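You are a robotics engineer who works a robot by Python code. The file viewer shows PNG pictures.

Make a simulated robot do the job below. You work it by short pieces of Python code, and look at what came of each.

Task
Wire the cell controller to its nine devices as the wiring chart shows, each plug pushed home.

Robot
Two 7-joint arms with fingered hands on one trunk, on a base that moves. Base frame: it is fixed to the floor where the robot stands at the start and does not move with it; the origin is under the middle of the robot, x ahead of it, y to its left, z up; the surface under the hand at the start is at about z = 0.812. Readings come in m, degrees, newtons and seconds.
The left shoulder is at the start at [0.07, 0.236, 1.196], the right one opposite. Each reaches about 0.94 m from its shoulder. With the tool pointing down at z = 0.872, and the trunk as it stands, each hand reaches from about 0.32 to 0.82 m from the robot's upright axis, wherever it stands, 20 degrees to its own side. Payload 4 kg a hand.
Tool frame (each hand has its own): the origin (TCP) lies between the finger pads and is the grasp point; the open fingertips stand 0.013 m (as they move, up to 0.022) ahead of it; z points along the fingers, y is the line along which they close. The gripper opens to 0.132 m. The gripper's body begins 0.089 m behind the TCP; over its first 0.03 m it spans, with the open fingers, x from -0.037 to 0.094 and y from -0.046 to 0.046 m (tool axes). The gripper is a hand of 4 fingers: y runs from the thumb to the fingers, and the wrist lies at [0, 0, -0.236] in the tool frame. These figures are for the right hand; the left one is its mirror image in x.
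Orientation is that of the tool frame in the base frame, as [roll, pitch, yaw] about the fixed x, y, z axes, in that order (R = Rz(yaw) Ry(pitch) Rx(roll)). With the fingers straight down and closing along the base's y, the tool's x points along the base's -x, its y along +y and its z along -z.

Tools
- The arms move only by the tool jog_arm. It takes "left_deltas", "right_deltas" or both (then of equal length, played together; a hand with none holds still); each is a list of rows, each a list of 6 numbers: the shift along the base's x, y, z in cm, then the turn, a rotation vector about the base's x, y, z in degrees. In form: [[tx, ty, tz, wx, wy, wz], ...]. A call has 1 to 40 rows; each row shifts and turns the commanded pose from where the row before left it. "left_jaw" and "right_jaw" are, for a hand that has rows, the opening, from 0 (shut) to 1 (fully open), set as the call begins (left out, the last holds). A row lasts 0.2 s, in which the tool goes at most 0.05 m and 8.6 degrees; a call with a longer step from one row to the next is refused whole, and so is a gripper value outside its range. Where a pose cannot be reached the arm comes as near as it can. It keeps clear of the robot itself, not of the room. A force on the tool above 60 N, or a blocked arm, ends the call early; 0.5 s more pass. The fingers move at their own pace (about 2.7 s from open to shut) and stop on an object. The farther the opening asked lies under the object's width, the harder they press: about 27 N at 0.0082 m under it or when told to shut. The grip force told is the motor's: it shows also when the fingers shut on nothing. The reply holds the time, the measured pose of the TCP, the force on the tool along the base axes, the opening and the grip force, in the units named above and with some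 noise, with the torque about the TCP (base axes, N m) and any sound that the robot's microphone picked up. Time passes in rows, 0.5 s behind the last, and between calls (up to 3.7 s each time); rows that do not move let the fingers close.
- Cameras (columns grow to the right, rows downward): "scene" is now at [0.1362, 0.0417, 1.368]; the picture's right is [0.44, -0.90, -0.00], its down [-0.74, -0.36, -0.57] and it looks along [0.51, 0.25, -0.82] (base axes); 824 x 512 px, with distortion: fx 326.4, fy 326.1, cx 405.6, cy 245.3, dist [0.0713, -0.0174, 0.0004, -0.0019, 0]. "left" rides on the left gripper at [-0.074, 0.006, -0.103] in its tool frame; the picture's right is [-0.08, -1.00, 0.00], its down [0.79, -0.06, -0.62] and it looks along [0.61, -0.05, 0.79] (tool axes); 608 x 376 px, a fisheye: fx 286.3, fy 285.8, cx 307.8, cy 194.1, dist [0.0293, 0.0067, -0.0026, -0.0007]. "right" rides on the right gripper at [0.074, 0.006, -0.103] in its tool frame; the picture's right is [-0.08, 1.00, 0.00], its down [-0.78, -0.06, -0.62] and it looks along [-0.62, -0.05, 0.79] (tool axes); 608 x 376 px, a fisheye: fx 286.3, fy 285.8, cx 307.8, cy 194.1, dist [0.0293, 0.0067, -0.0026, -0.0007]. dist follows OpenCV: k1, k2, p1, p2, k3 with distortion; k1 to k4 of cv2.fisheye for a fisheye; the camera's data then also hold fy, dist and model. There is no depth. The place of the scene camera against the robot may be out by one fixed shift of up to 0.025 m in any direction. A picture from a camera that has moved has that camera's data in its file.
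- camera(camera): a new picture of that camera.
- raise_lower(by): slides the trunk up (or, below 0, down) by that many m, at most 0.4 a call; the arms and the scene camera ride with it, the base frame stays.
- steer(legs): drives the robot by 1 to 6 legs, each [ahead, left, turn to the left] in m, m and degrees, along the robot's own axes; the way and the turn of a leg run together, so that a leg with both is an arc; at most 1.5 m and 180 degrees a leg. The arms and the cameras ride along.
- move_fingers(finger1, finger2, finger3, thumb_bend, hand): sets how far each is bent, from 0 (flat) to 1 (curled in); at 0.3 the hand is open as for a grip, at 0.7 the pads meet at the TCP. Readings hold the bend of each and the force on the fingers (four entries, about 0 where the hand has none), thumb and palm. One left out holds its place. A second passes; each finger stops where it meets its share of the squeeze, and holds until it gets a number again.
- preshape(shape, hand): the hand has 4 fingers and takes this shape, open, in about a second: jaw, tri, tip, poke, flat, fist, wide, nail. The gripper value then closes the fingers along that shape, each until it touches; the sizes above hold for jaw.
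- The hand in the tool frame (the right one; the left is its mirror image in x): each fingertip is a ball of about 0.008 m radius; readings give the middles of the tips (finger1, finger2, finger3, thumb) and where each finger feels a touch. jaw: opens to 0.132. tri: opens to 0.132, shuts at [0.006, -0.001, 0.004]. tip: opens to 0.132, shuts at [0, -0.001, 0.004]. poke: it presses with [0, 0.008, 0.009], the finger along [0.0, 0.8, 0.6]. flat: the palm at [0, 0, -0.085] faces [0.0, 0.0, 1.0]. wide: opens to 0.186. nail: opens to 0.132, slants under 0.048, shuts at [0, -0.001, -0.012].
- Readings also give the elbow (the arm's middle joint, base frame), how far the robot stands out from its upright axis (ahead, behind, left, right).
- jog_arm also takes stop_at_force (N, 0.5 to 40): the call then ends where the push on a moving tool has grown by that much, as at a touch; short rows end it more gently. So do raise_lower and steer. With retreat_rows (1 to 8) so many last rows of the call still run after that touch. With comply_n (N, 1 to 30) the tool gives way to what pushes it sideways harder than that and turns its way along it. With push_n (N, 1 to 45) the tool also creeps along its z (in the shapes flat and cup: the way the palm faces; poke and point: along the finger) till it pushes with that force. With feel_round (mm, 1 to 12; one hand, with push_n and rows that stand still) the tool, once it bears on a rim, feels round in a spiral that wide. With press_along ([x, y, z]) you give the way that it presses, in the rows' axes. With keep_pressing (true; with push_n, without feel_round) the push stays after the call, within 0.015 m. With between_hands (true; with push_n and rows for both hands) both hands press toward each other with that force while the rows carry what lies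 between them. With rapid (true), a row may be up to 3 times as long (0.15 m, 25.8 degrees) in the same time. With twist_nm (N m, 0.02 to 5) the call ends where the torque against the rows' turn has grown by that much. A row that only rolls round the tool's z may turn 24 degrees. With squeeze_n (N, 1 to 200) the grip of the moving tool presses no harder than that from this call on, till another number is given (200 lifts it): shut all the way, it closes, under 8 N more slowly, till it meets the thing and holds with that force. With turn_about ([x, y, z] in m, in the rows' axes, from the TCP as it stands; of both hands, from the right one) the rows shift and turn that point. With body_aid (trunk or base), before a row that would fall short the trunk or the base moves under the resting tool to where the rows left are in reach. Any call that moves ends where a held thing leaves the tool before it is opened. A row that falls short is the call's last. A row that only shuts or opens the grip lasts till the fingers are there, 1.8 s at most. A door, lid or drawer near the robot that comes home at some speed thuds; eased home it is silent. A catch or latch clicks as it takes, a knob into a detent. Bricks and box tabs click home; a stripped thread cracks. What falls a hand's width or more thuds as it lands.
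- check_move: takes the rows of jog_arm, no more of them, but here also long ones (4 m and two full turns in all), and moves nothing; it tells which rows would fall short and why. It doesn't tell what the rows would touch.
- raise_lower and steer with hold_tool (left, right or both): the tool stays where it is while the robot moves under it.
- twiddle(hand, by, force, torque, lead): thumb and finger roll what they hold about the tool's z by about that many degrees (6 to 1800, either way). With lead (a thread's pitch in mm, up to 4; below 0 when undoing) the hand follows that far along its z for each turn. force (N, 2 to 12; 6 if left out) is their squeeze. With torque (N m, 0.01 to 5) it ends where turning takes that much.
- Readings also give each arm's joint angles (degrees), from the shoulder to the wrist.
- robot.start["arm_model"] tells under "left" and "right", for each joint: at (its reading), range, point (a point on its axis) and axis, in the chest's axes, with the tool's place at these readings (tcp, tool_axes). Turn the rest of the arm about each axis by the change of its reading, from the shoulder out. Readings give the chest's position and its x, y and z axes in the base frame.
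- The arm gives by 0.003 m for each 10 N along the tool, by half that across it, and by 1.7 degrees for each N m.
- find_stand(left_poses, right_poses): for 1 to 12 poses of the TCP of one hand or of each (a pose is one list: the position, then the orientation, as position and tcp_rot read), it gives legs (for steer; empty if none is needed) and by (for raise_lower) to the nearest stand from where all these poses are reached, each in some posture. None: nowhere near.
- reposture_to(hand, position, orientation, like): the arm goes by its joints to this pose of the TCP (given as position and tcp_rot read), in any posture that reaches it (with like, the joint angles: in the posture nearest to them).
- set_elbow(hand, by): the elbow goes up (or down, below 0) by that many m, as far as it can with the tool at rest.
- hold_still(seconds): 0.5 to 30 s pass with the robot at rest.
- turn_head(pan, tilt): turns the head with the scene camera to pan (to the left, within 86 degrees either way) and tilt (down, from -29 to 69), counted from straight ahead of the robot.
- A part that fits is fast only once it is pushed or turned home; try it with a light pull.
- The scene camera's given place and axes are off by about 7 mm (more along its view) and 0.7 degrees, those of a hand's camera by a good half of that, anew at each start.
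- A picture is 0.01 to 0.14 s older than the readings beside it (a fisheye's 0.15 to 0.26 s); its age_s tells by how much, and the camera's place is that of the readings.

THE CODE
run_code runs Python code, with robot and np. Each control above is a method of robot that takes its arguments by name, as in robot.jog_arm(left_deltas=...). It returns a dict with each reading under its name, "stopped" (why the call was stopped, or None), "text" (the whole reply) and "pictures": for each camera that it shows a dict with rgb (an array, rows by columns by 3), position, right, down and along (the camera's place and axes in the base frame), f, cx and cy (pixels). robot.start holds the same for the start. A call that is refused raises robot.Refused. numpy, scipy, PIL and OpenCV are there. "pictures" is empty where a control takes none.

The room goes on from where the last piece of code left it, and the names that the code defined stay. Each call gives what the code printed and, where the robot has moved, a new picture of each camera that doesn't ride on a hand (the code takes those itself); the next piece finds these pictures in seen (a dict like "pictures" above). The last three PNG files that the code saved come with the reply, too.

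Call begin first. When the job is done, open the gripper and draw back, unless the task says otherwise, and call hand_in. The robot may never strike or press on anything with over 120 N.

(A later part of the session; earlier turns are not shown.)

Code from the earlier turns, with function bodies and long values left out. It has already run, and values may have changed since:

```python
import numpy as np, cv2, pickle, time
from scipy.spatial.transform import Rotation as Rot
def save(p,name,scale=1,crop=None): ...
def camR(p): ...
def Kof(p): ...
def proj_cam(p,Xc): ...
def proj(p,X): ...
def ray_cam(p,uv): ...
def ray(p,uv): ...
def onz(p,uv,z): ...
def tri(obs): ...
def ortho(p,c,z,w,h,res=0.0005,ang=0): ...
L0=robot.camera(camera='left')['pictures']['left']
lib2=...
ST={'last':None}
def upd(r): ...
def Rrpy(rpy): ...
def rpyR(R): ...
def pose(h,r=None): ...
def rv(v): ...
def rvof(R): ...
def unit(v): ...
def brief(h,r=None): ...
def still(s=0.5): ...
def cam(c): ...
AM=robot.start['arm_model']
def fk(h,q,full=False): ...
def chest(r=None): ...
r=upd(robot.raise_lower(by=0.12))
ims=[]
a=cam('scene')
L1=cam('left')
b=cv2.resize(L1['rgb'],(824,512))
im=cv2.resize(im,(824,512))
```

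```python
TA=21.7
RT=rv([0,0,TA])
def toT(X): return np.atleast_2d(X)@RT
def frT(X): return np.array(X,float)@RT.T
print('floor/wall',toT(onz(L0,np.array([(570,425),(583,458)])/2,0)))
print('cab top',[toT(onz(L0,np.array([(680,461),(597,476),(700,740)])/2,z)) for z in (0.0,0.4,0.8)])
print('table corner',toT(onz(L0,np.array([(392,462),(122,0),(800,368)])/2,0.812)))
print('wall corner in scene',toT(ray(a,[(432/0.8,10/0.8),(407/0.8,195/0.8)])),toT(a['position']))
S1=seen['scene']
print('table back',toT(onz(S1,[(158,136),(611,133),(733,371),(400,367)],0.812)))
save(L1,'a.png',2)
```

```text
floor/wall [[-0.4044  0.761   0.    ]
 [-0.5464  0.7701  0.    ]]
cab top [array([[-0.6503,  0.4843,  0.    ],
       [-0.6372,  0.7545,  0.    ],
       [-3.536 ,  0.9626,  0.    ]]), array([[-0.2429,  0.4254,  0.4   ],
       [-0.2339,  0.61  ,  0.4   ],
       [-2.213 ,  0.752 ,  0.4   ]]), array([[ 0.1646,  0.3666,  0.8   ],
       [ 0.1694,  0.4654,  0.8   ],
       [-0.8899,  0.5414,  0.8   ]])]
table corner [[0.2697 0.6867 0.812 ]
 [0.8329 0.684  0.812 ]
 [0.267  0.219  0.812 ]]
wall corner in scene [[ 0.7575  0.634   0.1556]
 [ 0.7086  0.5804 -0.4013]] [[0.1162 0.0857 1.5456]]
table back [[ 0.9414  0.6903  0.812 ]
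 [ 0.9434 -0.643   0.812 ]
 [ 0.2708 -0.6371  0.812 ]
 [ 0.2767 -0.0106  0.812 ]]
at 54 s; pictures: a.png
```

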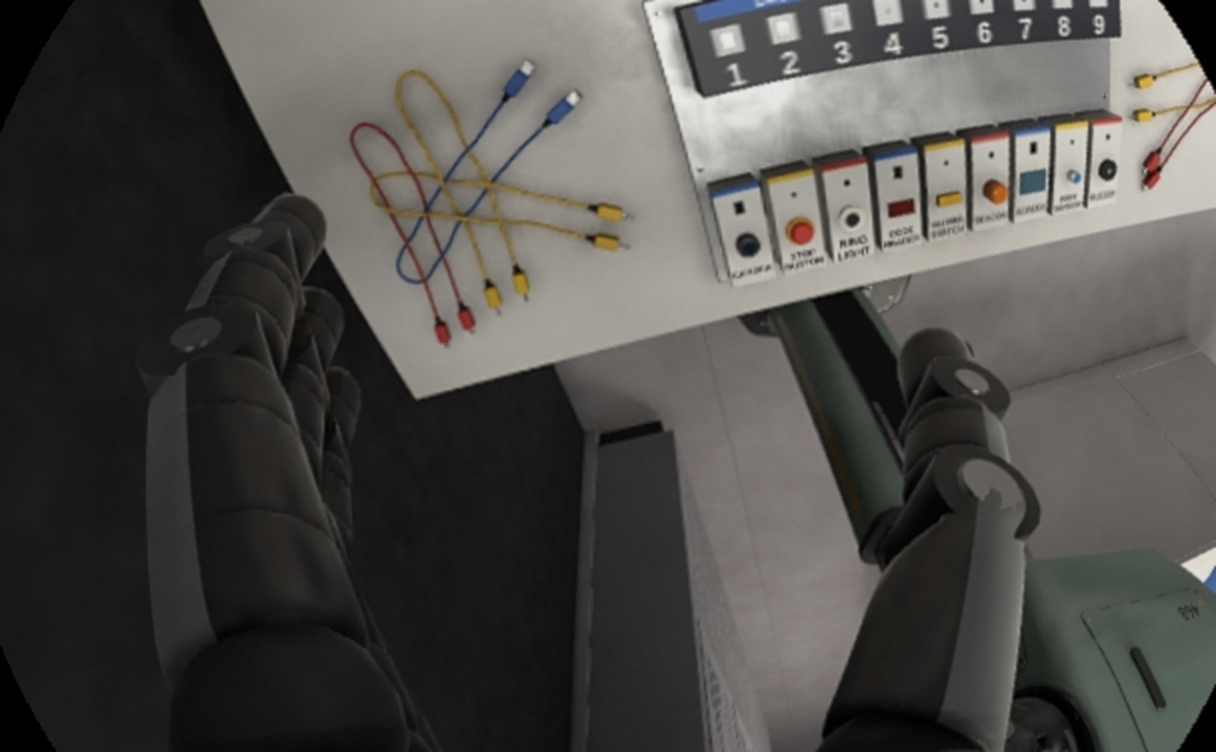

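```python
r=upd(robot.steer(legs=[[0,0,22.0]])); print(r['text'])
upd(robot.turn_head(pan=0,tilt=55))
```

```text
t: 56.0
left_position: [0.188, 0.6205, 1.2763]
left_tcp_rot: [-179.9, -0.1, -158.0]
left_ft_force: [0.2, -0.2, 0.3]
left_ft_torque: [0.01, 0.0, 0.03]
left_gripper_width: 0.1317
left_grip_force: 0.1
left_shape: jaw
left_bend: [0.3, 0.3, 0.3, 0.3]
left_finger forces: [0.1, 0.0, 0.0, 0.0, 0.0, 0.0]
left_fingertips: [[-0.0226, 0.0741, 0.0053], [0.0, 0.0733, 0.0053], [0.0234, 0.0734, 0.005], [0.0, -0.0766, 0.0041]]
left_joint angles: [136.8, -7.2, 94.7, 98.8, 83.8, 46.0, -92.2]
left_elbow: [0.2044, 0.3219, 1.5685]
right_position: [0.4165, 0.2485, 1.2451]
right_tcp_rot: [-180.0, -0.1, -158.0]
right_ft_force: [0.1, -0.5, 0.2]
right_ft_torque: [0.0, 0.0, -0.02]
right_gripper_width: 0.1309
right_grip_force: 0.1
right_shape: tip
right_bend: [0.01, 0.3, 0.01, 0.3]
right_finger forces: [0.1, 0.0, 0.0, 0.0, 0.0, 0.0]
right_fingertips: [[0.0226, 0.1025, -0.0124], [0.0002, 0.0739, 0.0051], [-0.0226, 0.103, -0.0114], [-0.0005, -0.0749, 0.0041]]
right_joint angles: [131.8, -3.6, -102.7, 79.4, -83.8, 43.7, 80.6]
right_elbow: [0.376, -0.0461, 1.5418]
trunk travel left (down, up): [-0.795, 0.145]
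robot x, y, heading: [-0.0016, 0.0003, 22.1]
stands out: [0.528, 0.288, 0.589, 0.296]
chest position: [0.0047, 0.0035, 1.3155]
chest axes: [[0.9276, 0.3735, -0.0037], [-0.3736, 0.9276, -0.0006], [0.0032, 0.0019, 1.0]]
head pan, tilt: [20.9, 57.9]
at 57 s; pictures: scene
```

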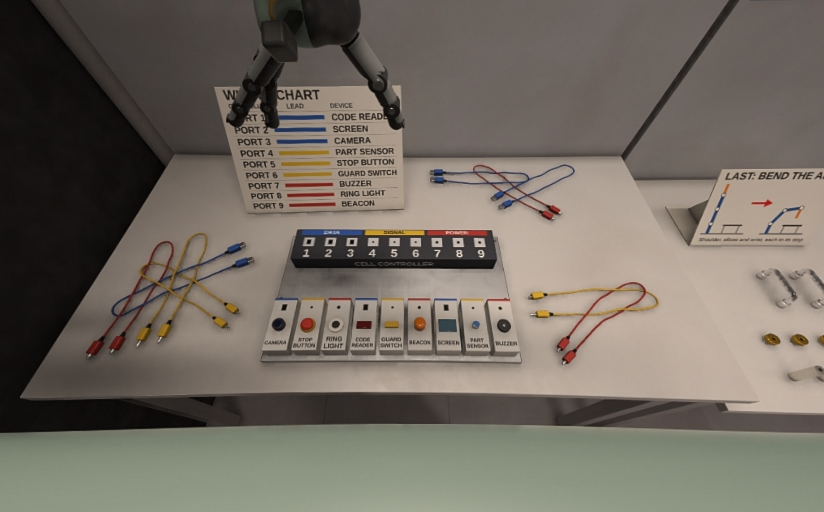

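```python
lib3 = r'''
TA=21.7
RT=rv([0,0,TA])
def toT(X): return np.array(X,float)@RT
def frT(X): return np.array(X,float)@RT.T
def picT(p):
    q=dict(p)
    for k in ['position','right','down','along']: q[k]=toT(p[k])
    return q
def pose(h,r=None):
    r=r or ST['last']; return toT(r[h+'_position']),RT.T@Rrpy(r[h+'_tcp_rot'])
def chest(r=None):
    r=r or ST['last']; return toT(r['chest position']),RT.T@np.array(r['chest axes']).T
def force(h,r=None):
    r=r or ST['last']; return toT(r.get(h+'_mean force',r[h+'_ft_force']))
def brief(h,r=None):
    r=r or ST['last']; P,R=pose(h,r)
    print(h[0].upper(),'t',r['t'],'p',P.round(4),'z',R[:,2].round(2),'y',R[:,1].round(2),'F',force(h,r).round(1),'w',r[h+'_gripper_width'],'g',r[h+'_grip_force'],'q',np.round(r[h+'_joint angles']).astype(int).tolist(),'stop:',r['stopped'])
def cam(c):
    return picT(robot.camera(camera=c)['pictures'][c])
def Rzy(z,y):
    z=unit(z); y=np.array(y,float); y=unit(y-z*(y@z)); return np.array([np.cross(y,z),y,z]).T
def ik(h,P,R,q0,ch=None,iters=60,qref=None,wref=0.0):
    C,RC=ch or chest(); Pc=RC.T@(np.array(P)-C); Rc=RC.T@R
    lo,hi=np.array(AM[h]['range']).T; q=np.clip(np.array(q0,float),lo,hi)
    for it in range(iters):
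        p,Rr,pts,axs=fk(h,q,True)
        e=np.r_[Pc-p,0.3*Rot.from_matrix(Rc@Rr.T).as_rotvec()]
        if np.linalg.norm(e)<2e-4 : break
        J=np.vstack([np.cross(axs,p-pts).T,0.3*axs.T])
        free=np.ones(7,bool)
        for k in range(3):
            Jf=J*free; dq=np.degrees(Jf.T@np.linalg.solve(Jf@Jf.T+1e-4*np.eye(6),e))
            bad=((q<=lo)&(dq<0))|((q>=hi)&(dq>0))
            if not (bad&free).any(): break
            free&=~bad
        m=np.abs(dq).max()
        if m>20: dq*=20/m
        q=np.clip(q+dq,lo,hi)
    return q,np.linalg.norm(e)
def armpts(h,q,ch=None):
    C,RC=ch or chest(); p,R,pts,axs=fk(h,q,True); return np.vstack([pts,p])@RC.T+C
def margin(h,q):
    lo,hi=np.array(AM[h]['range']).T; return np.minimum(q-lo,hi-q)
def iks(h,P,R,ch=None,n=24,seed=0):
    rng=np.random.default_rng(seed); lo,hi=np.array(AM[h]['range']).T; out=[]
    for i in range(n):
        q,e=ik(h,P,R,lo+(hi-lo)*(0.15+0.7*rng.random(7)),ch,40)
        if e<1e-3: out.append(q)
    out.sort(key=lambda q:-margin(h,q).min())
    return out
def rows_to(P0,R0,P,R,step=0.035,ang=6.5,nmin=1):
    d=np.array(P)-P0; w=rvof(R@R0.T)
    n=max(nmin,int(np.ceil(max(np.linalg.norm(d)/step,np.linalg.norm(w)/ang))))
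    if n>=3: wts=np.r_[0.5,np.ones(n-1),0.5]
    else: wts=np.ones(n)
    wts/=wts.sum()
    return [np.r_[frT(d)*100*k,frT(w)*k].tolist() for k in wts]
def chk(h,rows):
    return robot.check_move(**{h+'_deltas':rows})
'''
open('lib3.py','w').write(lib3); exec(lib3)
still(0.5); brief('right'); brief('left')
for h in ['left','right']:
    print(armpts(h,ST['last'][h+'_joint angles'])[[3,7]], toT(ST['last'][h+'_elbow']))
P0,R0_=pose('right')
Rd=Rzy([0,0,-1],[0,1,0])
r=chk('right',rows_to(P0,R0_,[0.45,-0.33,0.95],Rd)); print(r)
t=time.time()
for q in iks('right',[0.45,-0.33,0.95],Rd)[:8]: print(q.round(),armpts('right',q)[3])
print(time.time()-t)
```

```text
R t 57.7 p [0.479  0.078  1.2457] z [-0. -0. -1.] y [-0.01  1.   -0.  ] F [-0.2 -0.3  0.1] w 0.1309 g 0.0 q [132, -4, -103, 79, -84, 44, 81] stop: None
L t 57.7 p [0.4025 0.5088 1.2754] z [-0. -0. -1.] y [-0.01  1.   -0.  ] F [0.1 0.3 0.2] w 0.1317 g 0.2 q [137, -7, 95, 99, 84, 46, -92] stop: None
[[0.3104 0.2244 1.5676]
 [0.3989 0.5066 1.2779]] [0.3089 0.2235 1.5685]
[[ 0.3322 -0.1816  1.5408]
 [ 0.4744  0.0774  1.248 ]] [ 0.3323 -0.1819  1.5418]
{'stopped': None, 'text': 'every row is in reach\nright fingertips at the last pose, as now bent (base frame): [[0.48, -0.053, 0.962], [0.512, -0.071, 0.945], [0.523, -0.036, 0.962], [0.567, -0.21, 0.946]]', 'every row is in reach': '', 'right fingertips at the last pose, as now bent (base frame)': [[0.48, -0.053, 0.962], [0.512, -0.071, 0.945], [0.523, -0.036, 0.962], [0.567, -0.21, 0.946]], 'pictures': {}}
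[-55. 131.  30. 117. -53.   6.  58.] [ 0.2826 -0.4876  1.4302]
[-50. 137.  21. 118. -44.   9.  61.] [ 0.292  -0.4633  1.4596]
[ 102.   61. -116.  115.  -74.   -1.   52.] [ 0.2625 -0.5253  1.3427]
[  90.   63. -100.  114.  -81.   -4.   51.] [ 0.2573 -0.5299  1.3102]
[118. -21. 138. 118.  47.   8.  92.] [ 0.3748 -0.1286  1.4502]
[118. -21. 137. 117.  47.   8.  92.] [ 0.3751 -0.1268  1.4483]
[117. -22. 137. 117.  47.   8.  92.] [ 0.3751 -0.1262  1.4476]
[117. -22. 137. 117.  47.   8.  92.] [ 0.3751 -0.1262  1.4476]
0.8410990238189697
at 58 s; pictures: scene
```

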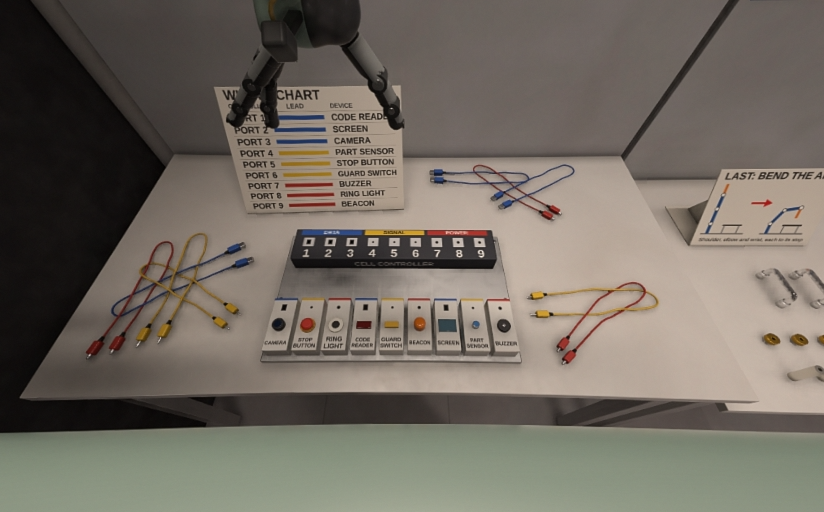

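```python
lib4 = r'''
def jog(h,rows,**kw):
    if 'jaw' in kw: kw[h+'_jaw']=kw.pop('jaw')
    return upd(robot.jog_arm(**{h+'_deltas':rows},**kw))
def mv(h,P=None,R=None,step=0.03,ang=6.0,check=True,fine=0,**kw):
    P0,R0=pose(h)
    P=P0 if P is None else np.array(P,float); R=R0 if R is None else R
    rows=rows_to(P0,R0,P,R,step,ang)
    if check and len(rows)>2:
        c=chk(h,rows_to(P0,R0,P,R,0.03,6.0)[:40])
        if 'every row is in reach' not in c['text']:
            raise RuntimeError('unreachable: '+c['text'][:600])
    for i in range(0,len(rows),40):
        r=jog(h,rows[i:i+40],**kw)
        if r['stopped']: print('STOPPED',r['stopped']); return r
    for k in range(fine):
        P0,R0=pose(h)
        if np.linalg.norm(P-P0)<0.0007 and np.linalg.norm(rvof(R@R0.T))<0.4: break
        r=jog(h,rows_to(P0,R0,P,R,step,ang))
    return r
def rel(h,d,w=(0,0,0),n=1,**kw):
    rows=[np.r_[frT(d)*100/n,frT(w)/n].tolist()]*n
    return jog(h,rows,**kw)
def shot(c,wait=True):
    r=still(0.5) if wait else ST['last']
    p=cam(c); p['r']={k:v for k,v in r.items() if k not in('pictures','text')}; p['cam']=c
    return p
'''
open('lib4.py','w').write(lib4); exec(lib4)
PICS={}
mv('right',[0.45,-0.30,1.02],Rd); brief('right')
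Rv=rv([0,25,0])@Rd
print(Rv[:,2])
mv('right',[0.40,-0.30,0.86],Rv); brief('right')
PICS['r1']=shot('right'); save(PICS['r1'],'a.png',2)
```

```text
R t 62.1 p [ 0.4483 -0.2982  1.0203] z [-0. -0. -1.] y [-0.01  1.   -0.  ] F [ 0.1  0.1 -0.6] w 0.1309 g 0.0 q [124, 54, -130, 121, -70, 10, 62] stop: None
[-0.4226  0.     -0.9063]
R t 64.1 p [ 0.4001 -0.3006  0.8607] z [-0.42  0.01 -0.91] y [0.01 1.   0.  ] F [-0.8 -0.6  1.2] w 0.1309 g 0.0 q [94, 42, -129, 95, -69, 20, 51] stop: None
at 65 s; pictures: scene, a.png
```

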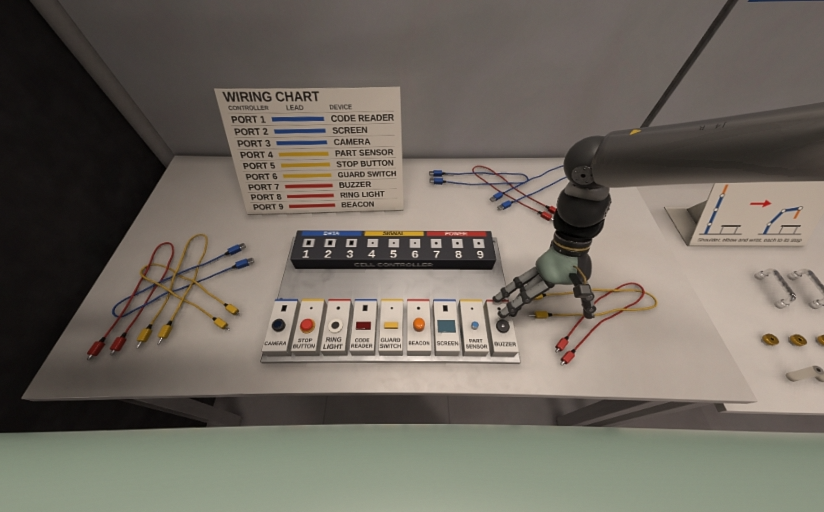

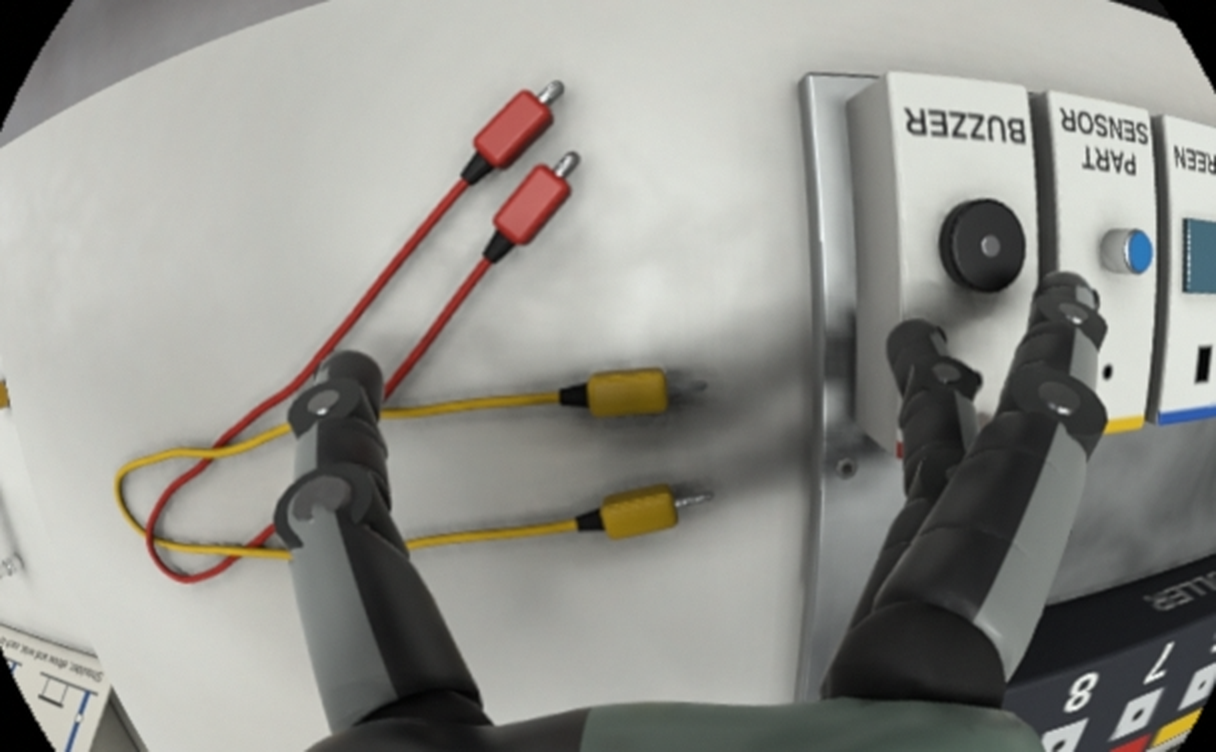

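```python
print(ST['last']['right_finger forces'], [k for k in ST['last'] if 'touch' in k or 'sound' in k])
mv('right',[0.40,-0.30,0.95],Rv)
views=[([0.45,-0.15,0.93],rv([0,30,0])@Rd),([0.45,0.0,0.93],rv([0,30,0])@Rd),([0.45,0.15,0.93],rv([0,30,0])@Rd),
       ([0.58,0.12,0.93],rv([0,10,0])@Rd),([0.58,-0.08,0.93],rv([0,20,0])@Rd)]
for i,(P,R) in enumerate(views):
    try:
        mv('right',P,R); brief('right'); PICS['rb%d'%i]=shot('right')
    except RuntimeError as e: print(i,e)
ks=[k for k in PICS if k.startswith('rb')]
def grid(ims,nc=2):
    ims=[i['rgb'] if isinstance(i,dict) else i for i in ims]
    H=max(i.shape[0] for i in ims); W=max(i.shape[1] for i in ims)
    ims=[np.pad(i,((0,H-i.shape[0]),(0,W-i.shape[1]),(0,0))) for i in ims]
    while len(ims)%nc: ims.append(ims[0]*0)
    return np.vstack([np.hstack(ims[i:i+nc]) for i in range(0,len(ims),nc)])
save(grid([PICS[k] for k in ks]),'a.png')
```

```text
[0.0, 1.1, 0.0, 0.0, 0.0, 0.0] ['right_touch']
R t 67.8 p [ 0.4513 -0.1492  0.9287] z [-0.5  -0.   -0.87] y [-0.  1. -0.] F [ 0.3  0.1 -0.3] w 0.1316 g 0.0 q [98, 19, -124, 84, -75, 37, 59] stop: None
R t 70.8 p [ 0.4495 -0.0003  0.9311] z [-0.5   0.   -0.87] y [ 0.01  1.   -0.  ] F [ 0.6  0.2 -0.4] w 0.1316 g 0.1 q [95, -1, -121, 70, -73, 43, 69] stop: None
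2 unreachable: right hand would fall short: row 6, 7 (row 6: joint 2 at its end (1 is at the shoulder); short by 0.014 m and 0.0 degrees; the last pose is in reach with the trunk moved by -0.2 m; with body_aid the robot looks for a place from which the rows are in reach)
right fingertips at the last pose, as now bent (base frame): [[0.311, 0.397, 0.952], [0.332, 0.374, 0.925], [0.348, 0.411, 0.929], [0.388, 0.236, 0.926]]
3 unreachable: right hand would fall short: row 6, 7 (row 6: joint 2, 3 at its end (1 is at the shoulder); short by 0.012 m and 1.0 degrees; the last pose is in reach with the trunk moved by -0.25 m; with body_aid the robot looks for a place from which the rows are in reach)
right fingertips at the last pose, as now bent (base frame): [[0.437, 0.414, 0.946], [0.465, 0.394, 0.924], [0.479, 0.431, 0.938], [0.521, 0.256, 0.926]]
R t 73.3 p [ 0.58   -0.0796  0.9293] z [-0.34  0.   -0.94] y [ 0.  1. -0.] F [-0.1  0.4 -0.4] w 0.1316 g 0.0 q [97, -4, -137, 50, -68, 51, 52] stop: None
at 74 s; pictures: scene, a.png
```

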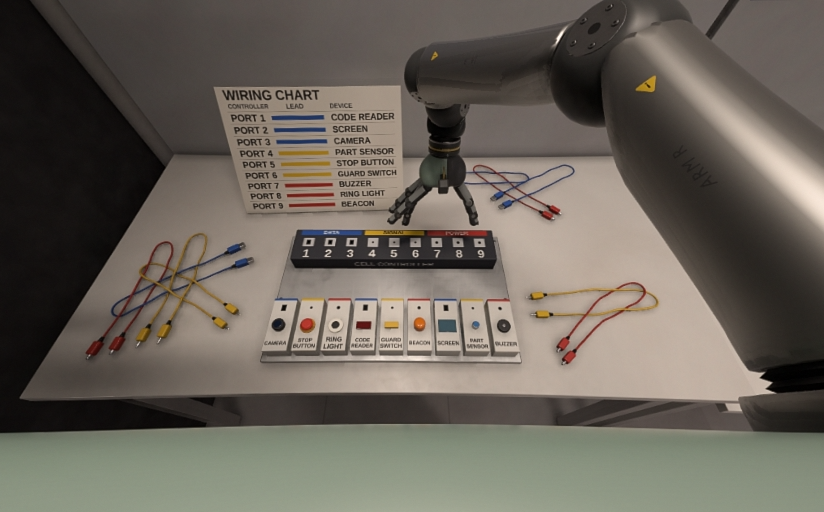

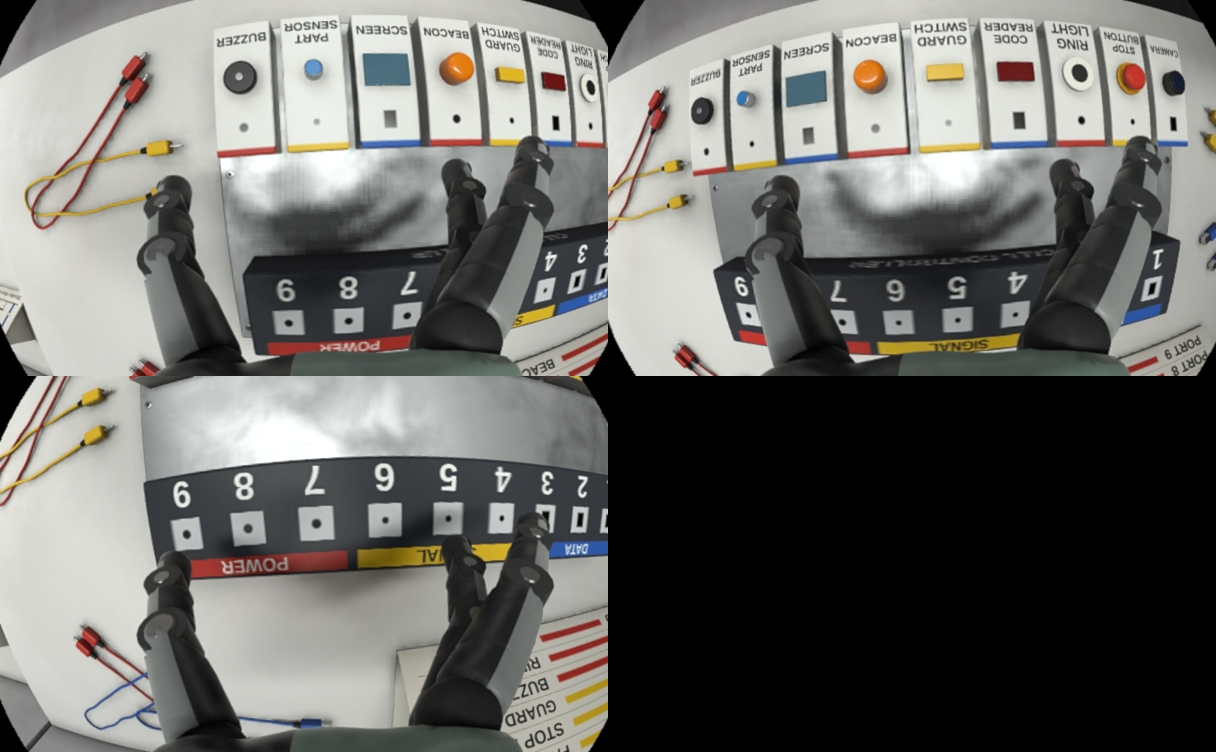

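```python
lib5 = r'''
def grid(ims,nc=2):
    ims=[i['rgb'] if isinstance(i,dict) else i for i in ims]
    H=max(i.shape[0] for i in ims); W=max(i.shape[1] for i in ims)
    ims=[np.pad(i,((0,H-i.shape[0]),(0,W-i.shape[1]),(0,0))) for i in ims]
    while len(ims)%nc: ims.append(ims[0]*0)
    return np.vstack([np.hstack(ims[i:i+nc]) for i in range(0,len(ims),nc)])
BOX={'table':((0.27,-0.65,0.7),(0.95,0.69,0.812)),
     'plate':((0.31,-0.23,0.8),(0.64,0.285,0.82)),
     'devs':((0.32,-0.222,0.8),(0.445,0.275,0.858)),
     'knobs':((0.37,-0.21,0.8),(0.405,0.265,0.882)),
     'ctrl':((0.535,-0.205,0.8),(0.625,0.265,0.866)),
     'chart':((0.705,0.0,0.8),(0.84,0.43,1.12)),
     'back':((0.94,-2,0),(1.5,2,3)),'lwall':((-2,0.75,0),(2,1.5,3)),
     'table2':((0.27,-2,0.6),(0.95,-0.65,0.83)),'sign':((0.62,-1.1,0.6),(0.95,-0.68,1.0))}
def seg(a,b,r,n=4): return [np.r_[np.array(a)+(np.array(b)-np.array(a))*t,r] for t in np.linspace(0,1,n)]
def handsph(h,tips=None):
    tips=np.array(tips if tips is not None else ST['last'][h+'_fingertips']); s=1 if h=='right' else -1
    S=[]
    for i,t in enumerate(tips):
        sg=-1 if i==3 else 1
        b=np.array([t[0],sg*0.032,-0.092]); L=np.linalg.norm(t-b); bow=np.sqrt(max(0.118**2-L**2,0))*0.42
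        d=(t-b)/L; n=sg*np.array([0,d[2],-d[1]]); m=b+0.55*(t-b)+n*bow
        S+=seg(b,m,0.011,4)+seg(m,t,0.0095,4)[1:-1]+[np.r_[t,0.008]]
    S+=[np.array([s*0.080,0.006,-0.108,0.022])]+seg([s*0.06,0,-0.115],[s*0.03,0,-0.125],0.022,2)
    S+=[np.array([0,y,z,0.038]) for y in(-0.01,0.01) for z in (-0.125,-0.16)]+seg([0,0,-0.19],[0,0,-0.25],0.045,3)
    return np.array(S)
def boxd(X,lo,hi):
    d=np.maximum(np.array(lo)-X,X-np.array(hi)); return np.linalg.norm(np.maximum(d,0),axis=1)+np.minimum(d.max(1),0)
def clear(h,P,R,S=None,skip=()):
    S=handsph(h) if S is None else S
    X=S[:,:3]@R.T+P; best=(9,None,None)
    for k,(lo,hi) in BOX.items():
        if k in skip: continue
        d=boxd(X,lo,hi)-S[:,3]; i=d.argmin()
        if d[i]<best[0]: best=(round(float(d[i]),4),k,S[i,:3].round(3).tolist())
    return best
def armclear(h,q,ch=None):
    A=armpts(h,q,ch); S=np.array(seg(A[2],A[3],0.065,4)+seg(A[3],A[4],0.055,5)+seg(A[4],A[5],0.05,2)); best=(9,None)
    for k,(lo,hi) in BOX.items():
        d=(boxd(S[:,:3],lo,hi)-S[:,3]).min()
        if d<best[0]: best=(round(float(d),3),k)
    return best
def pathclear(h,P0,R0,P,R,skip=()):
    w=rvof(R@R0.T); n=int(max(np.linalg.norm(P-P0)/0.015,np.linalg.norm(w)/4))+2; S=handsph(h)
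    return min((clear(h,P0+(P-P0)*t,rv(w*t)@R0,S,skip) for t in np.linspace(0,1,n)[1:]),key=lambda c:c[0])
def go(h,P=None,R=None,mind=0.012,skip=(),**kw):
    P0,R0=pose(h); P=P0 if P is None else np.array(P,float); R=R0 if R is None else R
    c=pathclear(h,P0,R0,P,R,skip)
    if c[0]<mind and c[0]<clear(h,P0,R0,None,skip)[0]-0.001: raise RuntimeError('too close '+str(c))
    return mv(h,P,R,**kw)
CAM0={'right':(np.array([0.074,0.006,-0.103]),np.array([-0.6145,-0.0485,0.7874])),'left':(np.array([-0.074,0.006,-0.103]),np.array([0.6145,-0.0485,0.7874]))}
def lookpose(h,X,R,dist):
    c,a=CAM0[h]; return np.array(X)-R@(c+a*dist)
'''
open('lib5.py','w').write(lib5); exec(lib5)
jog('right',[[0]*6]*3,jaw=1.0)
views=[]
for X,yaw,tilt,roll,d in [((0.5,-0.08,0.86),0,0,0,0.25),((0.5,-0.08,0.86),45,20,0,0.22),((0.5,-0.05,0.86),90,25,0,0.22),((0.5,0.0,0.86),90,-10,0,0.25),((0.5,-0.05,0.86),135,15,0,0.22),((0.5,-0.08,0.86),180,30,0,0.22),((0.5,0.0,0.86),180,55,0,0.22),((0.5,-0.1,0.86),180,38,20,0.3)]:
    R=rv([roll,0,0])@rv([0,0,yaw])@rv([0,tilt,0])@Rd; P=lookpose('right',X,R,d)
    try:
        go('right',P,R); brief('right'); PICS['rc%d'%len(views)]=shot('right'); views.append(1)
    except RuntimeError as e: print(yaw,tilt,str(e)[:200])
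save(grid([PICS[k] for k in PICS if k.startswith('rc')],3),'a.png',0.7)
```

```text
R t 77.7 p [ 0.4206 -0.0732  0.9551] z [-0.01  0.   -1.  ] y [0. 1. 0.] F [-0.5 -0.1 -0.1] w 0.1316 g 0.0 q [105, 21, -117, 118, -64, 3, 95] stop: None
R t 80.6 p [ 0.4728 -0.0993  0.9455] z [-0.24 -0.24 -0.94] y [-0.71  0.71  0.  ] F [0.1 0.5 0.4] w 0.1316 g 0.0 q [107, 4, -129, 90, -69, 29, 34] stop: None
R t 83.1 p [ 0.4946 -0.0754  0.949 ] z [-0.   -0.43 -0.9 ] y [-1. -0.  0.] F [ 0.1  0.1 -0.2] w 0.1316 g 0.0 q [111, -10, -134, 90, -69, 23, 0] stop: None
R t 85.5 p [ 0.4947 -0.0947  0.9389] z [ 0.    0.17 -0.99] y [-1.   -0.   -0.01] F [0.5 0.1 0.4] w 0.1316 g 0.1 q [108, 27, -128, 108, -48, 8, -11] stop: None
R t 88.3 p [ 0.5259 -0.0841  0.9428] z [ 0.17 -0.18 -0.97] y [-0.71 -0.7   0.01] F [ 1.3 -0.7  0. ] w 0.1316 g 0.1 q [110, 6, -129, 101, -62, 3, -43] stop: None
R t 91.1 p [ 0.5175 -0.0815  0.9516] z [ 0.5   0.   -0.87] y [ 0. -1. -0.] F [-1.2 -0.4  0.4] w 0.1316 g 0.1 q [108, 15, -128, 121, -58, -30, -79] stop: None
180 55 unreachable: right hand would fall short: row 6 (row 6: joint 2, 5 at its end (1 is at the shoulder); short by 0.008 m and 2.0 degrees; another posture of the arm reaches the last pose; with body_aid 
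R t 93.1 p [ 0.507  -0.1685  1.0189] z [ 0.61  0.27 -0.74] y [ 0.   -0.94 -0.34] F [-0.5 -0.2 -0.3] w 0.1316 g 0.1 q [108, 60, -125, 138, -37, -38, -114] stop: None
at 94 s; pictures: scene, a.png
```

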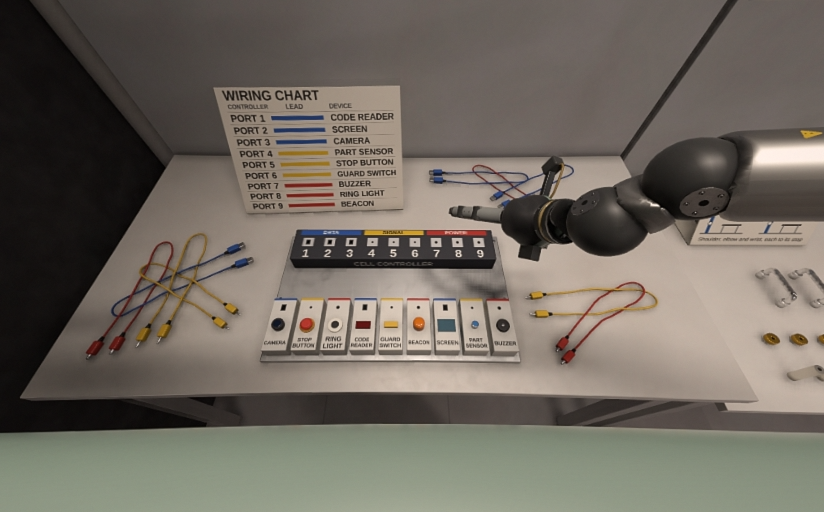

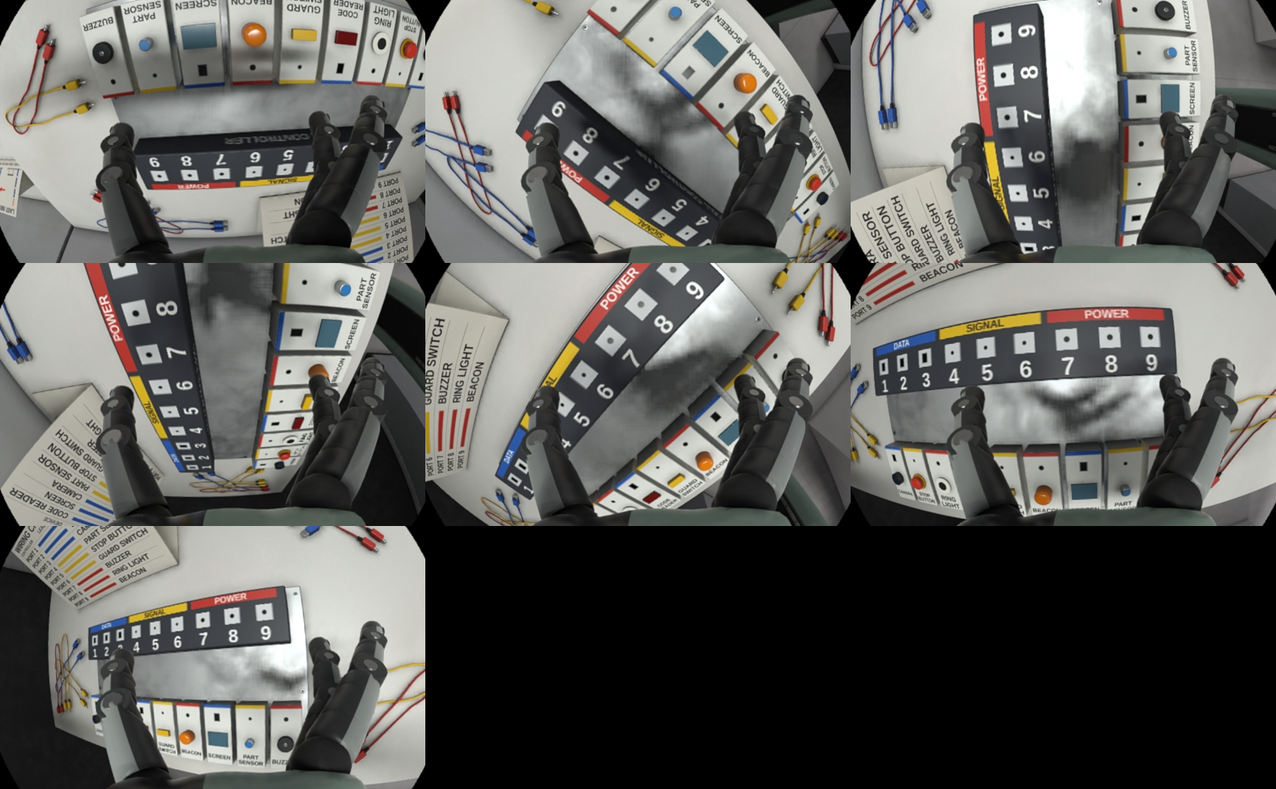

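```python
go('right',[0.45,-0.40,1.05],rv([0,0,120])@Rd); brief('right')
upd(robot.preshape(shape='tip',hand='left'))
go('left',[0.45,0.36,1.08],Rd); brief('left')
n=0
# left camera sits on the far side at Rd (looks back); yaw 0 = that
for X,yaw,tilt,roll,d in [((0.5,0.14,0.86),0,-30,0,0.22),((0.5,0.14,0.86),45,-15,0,0.22),((0.5,0.10,0.86),90,10,0,0.25),((0.5,0.12,0.86),90,-25,0,0.22),((0.5,0.14,0.86),135,-20,0,0.22),((0.5,0.14,0.86),180,0,0,0.25),((0.5,0.18,0.86),180,-30,0,0.22),((0.5,0.15,0.86),170,-20,-15,0.30)]:
    R=rv([roll,0,0])@rv([0,0,yaw])@rv([0,tilt,0])@Rd; P=lookpose('left',X,R,d)
    try:
        go('left',P,R); brief('left'); PICS['lc%d'%n]=shot('left'); n+=1
    except RuntimeError as e: print(yaw,tilt,str(e)[:200])
save(grid([PICS[k] for k in PICS if k.startswith('lc')],3),'a.png',0.7)
```

```text
R t 97.1 p [ 0.4509 -0.3985  1.0509] z [ 0.  0. -1.] y [-0.87 -0.5  -0.01] F [ 0.9 -1.1 -0.4] w 0.1316 g 0.0 q [125, 69, -124, 114, -84, 10, -77] stop: None
L t 101.7 p [0.4492 0.3617 1.0801] z [-0. -0. -1.] y [-0.01  1.   -0.  ] F [ 0.4 -0.1  0. ] w 0.1317 g 0.1 q [138, -17, 136, 121, 44, 27, -95] stop: None
0 -30 unreachable: left hand would fall short: row 3, 4, 5, 6, 7, 8, 9, 10 (row 3: the arm would meet the robot's body; short by 0.029 m and 3.0 degrees; another posture of the arm reaches the last pose; wi
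45 -15 unreachable: left hand would fall short: row 3, 4, 5, 6, 7, 8, 9, 10 (row 3: the arm would meet the robot's body; short by 0.027 m and 5.0 degrees; another posture of the arm reaches the last pose; wi
90 10 unreachable: left hand would fall short: row 8, 9, 10, 11, 12, 13, 14, 15, 16, 17 (row 8: the arm would meet the robot's body; short by 0.005 m and 2.0 degrees; another posture of the arm reaches the 
90 -25 unreachable: left hand would fall short: row 3, 4, 5, 6, 7, 8, 9, 10, 11, 12, 13, 14, 15, 16, 17 (row 3: the arm would meet the robot's body; short by 0.014 m and 5.0 degrees; another posture of the a
135 -20 unreachable: left hand would fall short: row 4, 5, 6, 7, 8, 9, 10, 11, 12, 13, 14, 15, 16, 17, 18, 19, 20, 21, 22, 23, 24 (row 4: the arm would meet the robot's body; short by 0.011 m and 6.0 degrees;
180 0 unreachable: left hand would fall short: row 6, 7, 8, 9, 10, 11, 12, 13, 14, 15, 16, 17, 18, 19, 20, 21, 22, 23, 24, 25, 26, 27, 28, 29, 30, 31 (row 6: the arm would meet the robot's body; short by 0.
180 -30 unreachable: left hand would fall short: row 4, 5, 6, 7, 8, 9, 10, 11, 12, 13, 14, 15, 16, 17, 18, 19, 20, 21, 22, 23, 24, 25, 26, 27, 28, 29, 30, 31 (row 4: the arm would meet the robot's body; short
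170 -20 unreachable: left hand would fall short: row 5, 6, 7, 8, 9, 10, 11, 12, 13, 14, 15, 16, 17, 18, 19, 20, 21, 22, 23, 24, 25, 26, 27, 28, 29 (row 5: the arm would meet the robot's body; short by 0.007 m
Traceback (most recent call last):
  File "code12", line 12, in <module>
    save(grid([PICS[k] for k in PICS if k.startswith('lc')],3),'a.png',0.7)
         ~~~~^^^^^^^^^^^^^^^^^^^^^^^^^^^^^^^^^^^^^^^^^^^^^^^^^
ValueError: max() iterable argument is empty
at 102 s; pictures: scene
```

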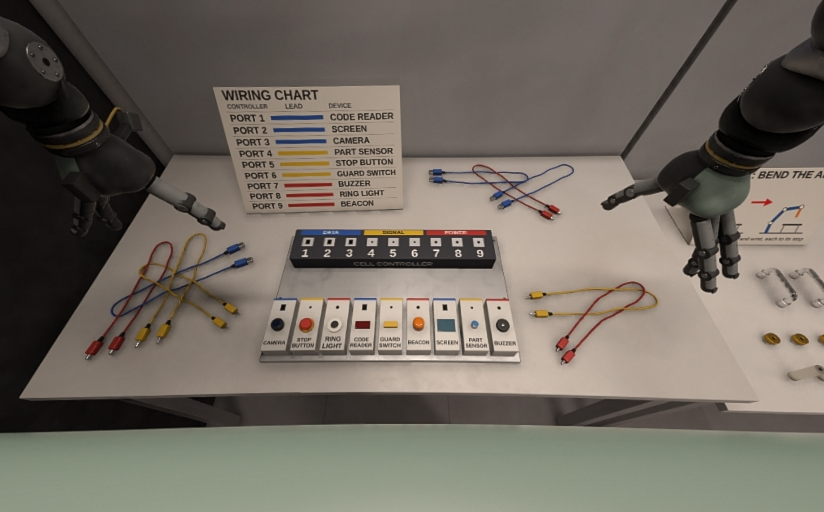

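```python
def repo(h,P,R,like):
    r=upd(robot.reposture_to(hand=h,position=frT(P).tolist(),orientation=rpyR(RT@R).tolist(),like=[float(x) for x in like])); return r
q,e=ik('left',[0.45,0.22,1.05],Rd,[115,40,125,115,65,10,-90]); print(q.round(),e,armpts('left',q)[3])
repo('left',[0.45,0.22,1.05],Rd,q); brief('left')
n=0
for X,yaw,tilt,roll,d in [((0.5,0.14,0.86),0,-30,0,0.22),((0.5,0.14,0.86),45,-15,0,0.22),((0.5,0.10,0.86),90,10,0,0.25),((0.5,0.12,0.86),90,-25,0,0.22),((0.5,0.14,0.86),135,-20,0,0.22),((0.5,0.14,0.86),180,0,0,0.25),((0.5,0.18,0.86),180,-30,0,0.22),((0.5,0.15,0.86),170,-20,-15,0.30)]:
    R=rv([roll,0,0])@rv([0,0,yaw])@rv([0,tilt,0])@Rd; P=lookpose('left',X,R,d)
    try:
        go('left',P,R); brief('left'); PICS['lc%d'%n]=shot('left'); n+=1
    except RuntimeError as e: print(yaw,tilt,str(e)[:200])
save(grid([PICS[k] for k in PICS if k.startswith('lc')],3),'a.png',0.7)
```

```text
[138. -23. 147. 121.  48.  23. -82.] 0.046346234222255644 [0.3084 0.1139 1.5393]
Traceback (most recent call last):
  File "code13", line 5, in <module>
    repo('left',[0.45,0.22,1.05],Rd,q); brief('left')
    ~~~~^^^^^^^^^^^^^^^^^^^^^^^^^^^^^^
  File "code13", line 3, in repo
    r=upd(robot.reposture_to(hand=h,position=frT(P).tolist(),orientation=rpyR(RT@R).tolist(),like=[float(x) for x in like])); return r
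          ~~~~~~~~~~~~~~~~~~^^^^^^^^^^^^^^^^^^^^^^^^^^^^^^^^^^^^^^^^^^^^^^^^^^^^^^^^^^^^^^^^^^^^^^^^^^^^^^^^^^^^^^^^^^^^^^^
Refused: it found no way there; nothing moved
at 102 s; pictures: scene
```

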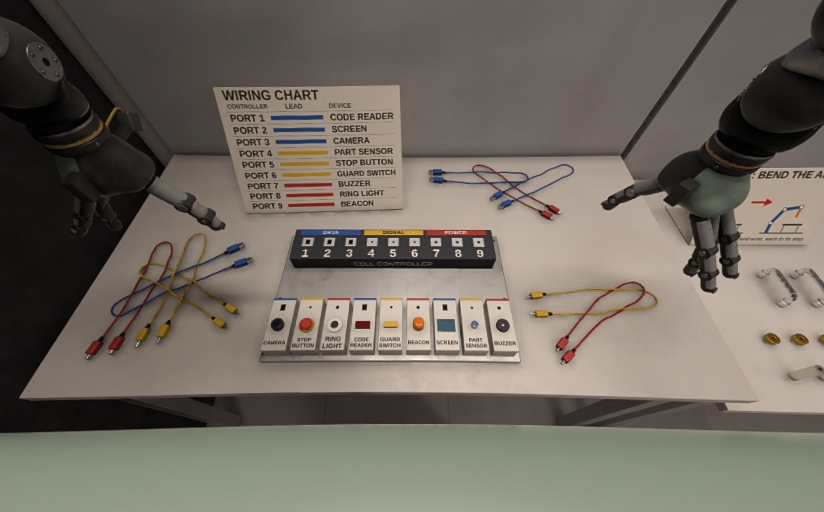

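```python
def fkT(h,q,ch=None):
    C,RC=ch or chest(); p,R=fk(h,q); return RC@p+C,RC@R
q,e=ik('left',[0.45,0.30,1.08],Rd,[115,40,-125,115,-65,10,-90]); print(q.round(),e,armpts('left',q)[3])
qs=[np.array(ST['last']['left_joint angles']),np.array([85,0,70,115,45,0,-90.]),np.array([35,10,0,110,0,-20,-90.]),np.array([60,25,-60,115,-45,0,-90.]),q]
for a_,b_ in zip(qs[:-1],qs[1:]):
    for t in (0.33,0.66,1):
        qq=a_+(b_-a_)*t; P,R=fkT('left',qq); print(qq.round(),P.round(2),R[:,2].round(2),clear('left',P,R)[:2],armclear('left',qq))
```

```text
[ 131.   54. -129.  121.  -75.   18. -119.] 1.2072537856797536e-05 [0.2512 0.499  1.45  ]
[121. -12. 114. 119.  44.  18. -94.] [0.38 0.53 1.06] [-0.07  0.25 -0.96] (0.1105, 'lwall') (0.225, 'lwall')
[103.  -6.  92. 117.  45.   9. -92.] [0.28 0.69 1.12] [-0.23  0.57 -0.79] (-0.0193, 'lwall') (0.148, 'lwall')
[ 85.   0.  70. 115.  45.   0. -90.] [0.23 0.78 1.26] [-0.34  0.84 -0.42] (-0.0752, 'lwall') (0.119, 'lwall')
[ 68.   3.  47. 113.  30.  -7. -90.] [0.31 0.76 1.51] [-0.2   0.93  0.3 ] (-0.0424, 'lwall') (0.16, 'lwall')
[ 52.   7.  24. 112.  15. -13. -90.] [0.52 0.57 1.61] [0.31 0.6  0.74] (0.1067, 'lwall') (0.18, 'knobs')
[ 35.  10.   0. 110.   0. -20. -90.] [0.72 0.28 1.46] [0.82 0.   0.57] (0.1953, 'chart') (0.125, 'knobs')
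[ 43.  15. -20. 112. -15. -13. -90.] [0.65 0.02 1.48] [ 0.61 -0.57  0.55] (0.235, 'chart') (0.152, 'knobs')
[ 52.  20. -40. 113. -30.  -7. -90.] [ 0.54 -0.15  1.37] [ 0.28 -0.94  0.2 ] (0.2065, 'chart') (0.19, 'knobs')
[ 60.  25. -60. 115. -45.   0. -90.] [ 0.43 -0.19  1.17] [-0.04 -0.95 -0.31] (0.1902, 'knobs') (0.233, 'knobs')
[  84.   34.  -83.  117.  -55.    6. -100.] [ 0.44 -0.07  1.07] [-0.05 -0.66 -0.75] (0.1258, 'knobs') (0.239, 'chart')
[ 107.   44. -105.  119.  -65.   12. -109.] [0.47 0.11 1.05] [ 0.02 -0.28 -0.96] (0.14, 'chart') (0.232, 'lwall')
[ 131.   54. -129.  121.  -75.   18. -119.] [0.45 0.3  1.08] [ 0. -0. -1.] (0.1658, 'chart') (0.186, 'lwall')
at 102 s; pictures: none, as the robot has not moved
```

```python
try:
    repo('left',[0.45,0.30,1.08],Rd,q); brief('left')
except robot.Refused as e:
    print(e)
    from scipy.optimize import minimize
    lo,hi=np.array(AM['left']['range']).T
    qp=np.array(ST['last']['left_joint angles']); WP=[]
    for q3 in [100,60,20,-20,-60,-100]:
        def c(x):
            qq=np.r_[x[:2],q3,x[2:],-90]; P,R=fkT('left',qq)
            return 1e4*np.sum((P-[0.5,0.27,1.32])**2)+0.01*np.sum((qq-qp)**2)
        s=minimize(c,np.r_[qp[:2],qp[3:6]],bounds=[(lo[i]+8,hi[i]-8) for i in (0,1,3,4,5)])
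        qp=np.r_[s.x[:2],q3,s.x[2:],-90]; WP.append(qp); P,R=fkT('left',qp)
        print(qp.round(),P.round(2),R[:,2].round(2),clear('left',P,R)[:2],armclear('left',qp))
```

```text
it found no way there; nothing moved
[162. -15. 100. 136.  76.  21. -90.] [0.41 0.4  1.31] [ 0.69 -0.14 -0.71] (0.2449, 'lwall') (0.269, 'lwall')
[150. -15.  60. 136.  76.  46. -90.] [0.21 0.48 1.32] [ 0.37  0.15 -0.92] (0.1786, 'lwall') (0.251, 'lwall')
[ 42. -15.  20.  72.  76. 107. -90.] [0.5  0.3  1.33] [-0.41  0.05  0.91] (0.0571, 'chart') (0.058, 'chart')
[ 30.  18. -20.  78.  76.  87. -90.] [0.5  0.26 1.32] [-0.26 -0.33  0.91] (0.0897, 'chart') (0.088, 'chart')
[ 49.  58. -60.  81.  76.  79. -90.] [0.5  0.26 1.32] [-0.16 -0.86  0.49] (0.1383, 'chart') (0.135, 'chart')
[  78.   70. -100.   86.   76.   70.  -90.] [0.5  0.27 1.32] [-0.06 -0.94  0.33] (0.173, 'chart') (0.136, 'lwall')
at 102 s; pictures: scene
```

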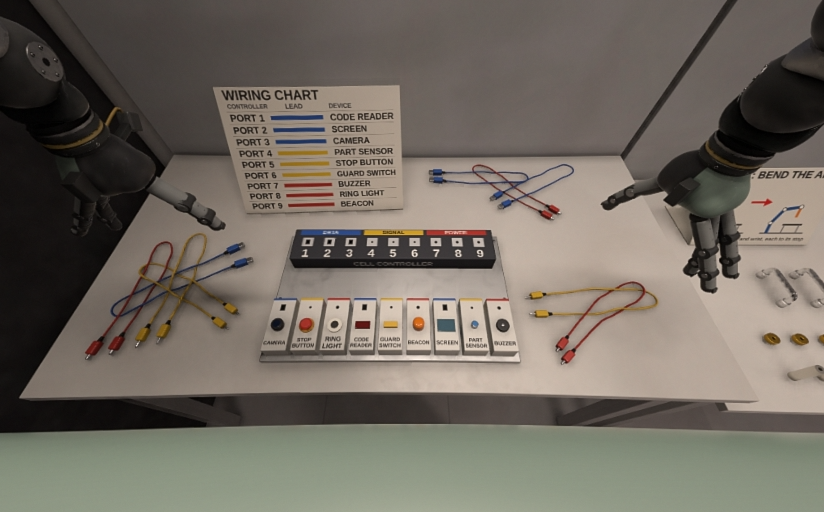

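```python
qa=np.array(ST['last']['left_joint angles']); qb=np.array([120,45,-120,115,-70,15,-100.])
N=7; S=handsph('left')
def costq(qq):
    P,R=fkT('left',qq); A=armpts('left',qq)
    c=clear('left',P,R,S)[0]; c2=armclear('left',qq)[0]
    return 3e5*(max(0,0.13-c)**2+max(0,0.10-c2)**2+max(0,0.40-P[0])**2+max(0,0.32-A[5][0])**2+max(0,-0.05-P[1])**2)
def tot(x):
    Q=np.vstack([qa,np.c_[x.reshape(N,6),np.linspace(qa[6],qb[6],N+2)[1:-1]],qb])
    return 0.1*np.sum(np.diff(Q,axis=0)**2)+sum(costq(z) for z in Q[1:-1])
def grad(x):
    Q=np.vstack([qa,np.c_[x.reshape(N,6),np.linspace(qa[6],qb[6],N+2)[1:-1]],qb]); g=0.2*(2*Q[1:-1]-Q[:-2]-Q[2:])[:,:6]
    for i in range(N):
        c0=costq(Q[i+1])
        for j in range(6):
            z=Q[i+1].copy(); z[j]+=1.0; g[i,j]+=(costq(z)-c0)
    return g.ravel()
x0=np.linspace(qa,qb,N+2)[1:-1,:6]; x0[:,0]-=40*np.sin(np.linspace(0,np.pi,N+2)[1:-1])
s=minimize(tot,x0.ravel(),jac=grad,bounds=[(lo[i]+6,hi[i]-6) for i in range(6)]*N,options=dict(maxiter=40))
WP=np.vstack([np.c_[s.x.reshape(N,6),np.linspace(qa[6],qb[6],N+2)[1:-1]],qb])
for qp in WP:
    P,R=fkT('left',qp); print(qp.round(),P.round(2),R[:,2].round(2),clear('left',P,R)[:2],armclear('left',qp),armpts('left',qp)[[3,5]].round(2).tolist())
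```

```text
[120. -17. 102.  72.  36.   7. -96.] [0.77 0.55 1.39] [ 0.65  0.59 -0.47] (0.1283, 'lwall') (0.277, 'back') [[0.37, 0.16, 1.48], [0.61, 0.41, 1.5]]
[103. -17.  58.  72.  17.  -1. -97.] [0.69 0.58 1.7 ] [0.49 0.79 0.36] (0.1322, 'lwall') (0.307, 'lwall') [[0.4, 0.16, 1.41], [0.57, 0.39, 1.61]]
[ 89.   0.  25.  86.  -1.  -0. -97.] [0.5  0.49 1.88] [0.09 0.4  0.91] (0.1803, 'lwall') (0.295, 'chart') [[0.42, 0.25, 1.34], [0.48, 0.4, 1.66]]
[ 82.  15.  -4.  95. -17.   2. -98.] [0.5  0.19 1.86] [ 0.11 -0.38  0.92] (0.355, 'back') (0.282, 'chart') [[0.41, 0.32, 1.3], [0.47, 0.28, 1.65]]
[ 83.  27. -32.  96. -32.   5. -98.] [ 0.58 -0.03  1.66] [ 0.29 -0.87  0.39] (0.2928, 'back') (0.302, 'chart') [[0.39, 0.38, 1.31], [0.51, 0.18, 1.57]]
[ 93.  35. -60.  95. -48.   8. -99.] [ 0.65 -0.05  1.4 ] [ 0.4  -0.87 -0.29] (0.1903, 'chart') (0.273, 'lwall') [[0.37, 0.41, 1.35], [0.55, 0.16, 1.47]]
[105.  37. -89. 109. -60.  13. -99.] [ 0.54 -0.    1.17] [ 0.17 -0.54 -0.82] (0.1336, 'chart') (0.265, 'lwall') [[0.36, 0.42, 1.39], [0.5, 0.13, 1.36]]
[ 120.   45. -120.  115.  -70.   15. -100.] [0.49 0.22 1.06] [ 0.03 -0.06 -1.  ] (0.1268, 'chart') (0.224, 'lwall') [[0.31, 0.46, 1.43], [0.48, 0.24, 1.29]]
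at 102 s; pictures: none, as the robot has not moved
```

```python
qprev=qa
for qp in WP:
    m=min(min(clear('left',*fkT('left',qprev+(qp-qprev)*t))[0],armclear('left',qprev+(qp-qprev)*t)[0]) for t in np.linspace(0,1,8))
    assert m>0.07,m
    P,R=fkT('left',qp); r=repo('left',P,R,qp); brief('left')
    if r['stopped']: break
    qprev=np.array(r['left_joint angles'])
```

```text
L t 104.5 p [0.7665 0.5506 1.3852] z [ 0.65  0.6  -0.47] y [0.07 0.57 0.82] F [ 0.1 -0.8  0.5] w 0.1317 g 0.0 q [119, -18, 99, 72, 38, 6, -94] stop: None
L t 107.4 p [0.6917 0.5806 1.6981] z [0.49 0.79 0.36] y [-0.11 -0.35  0.93] F [ 0.1 -0.2  0.3] w 0.1317 g 0.2 q [138, -17, 124, 72, -25, -4, -145] stop: None
Traceback (most recent call last):
  File "code17", line 5, in <module>
    assert m>0.07,m
           ^^^^^^
AssertionError: -0.0182
at 107 s; pictures: scene
```

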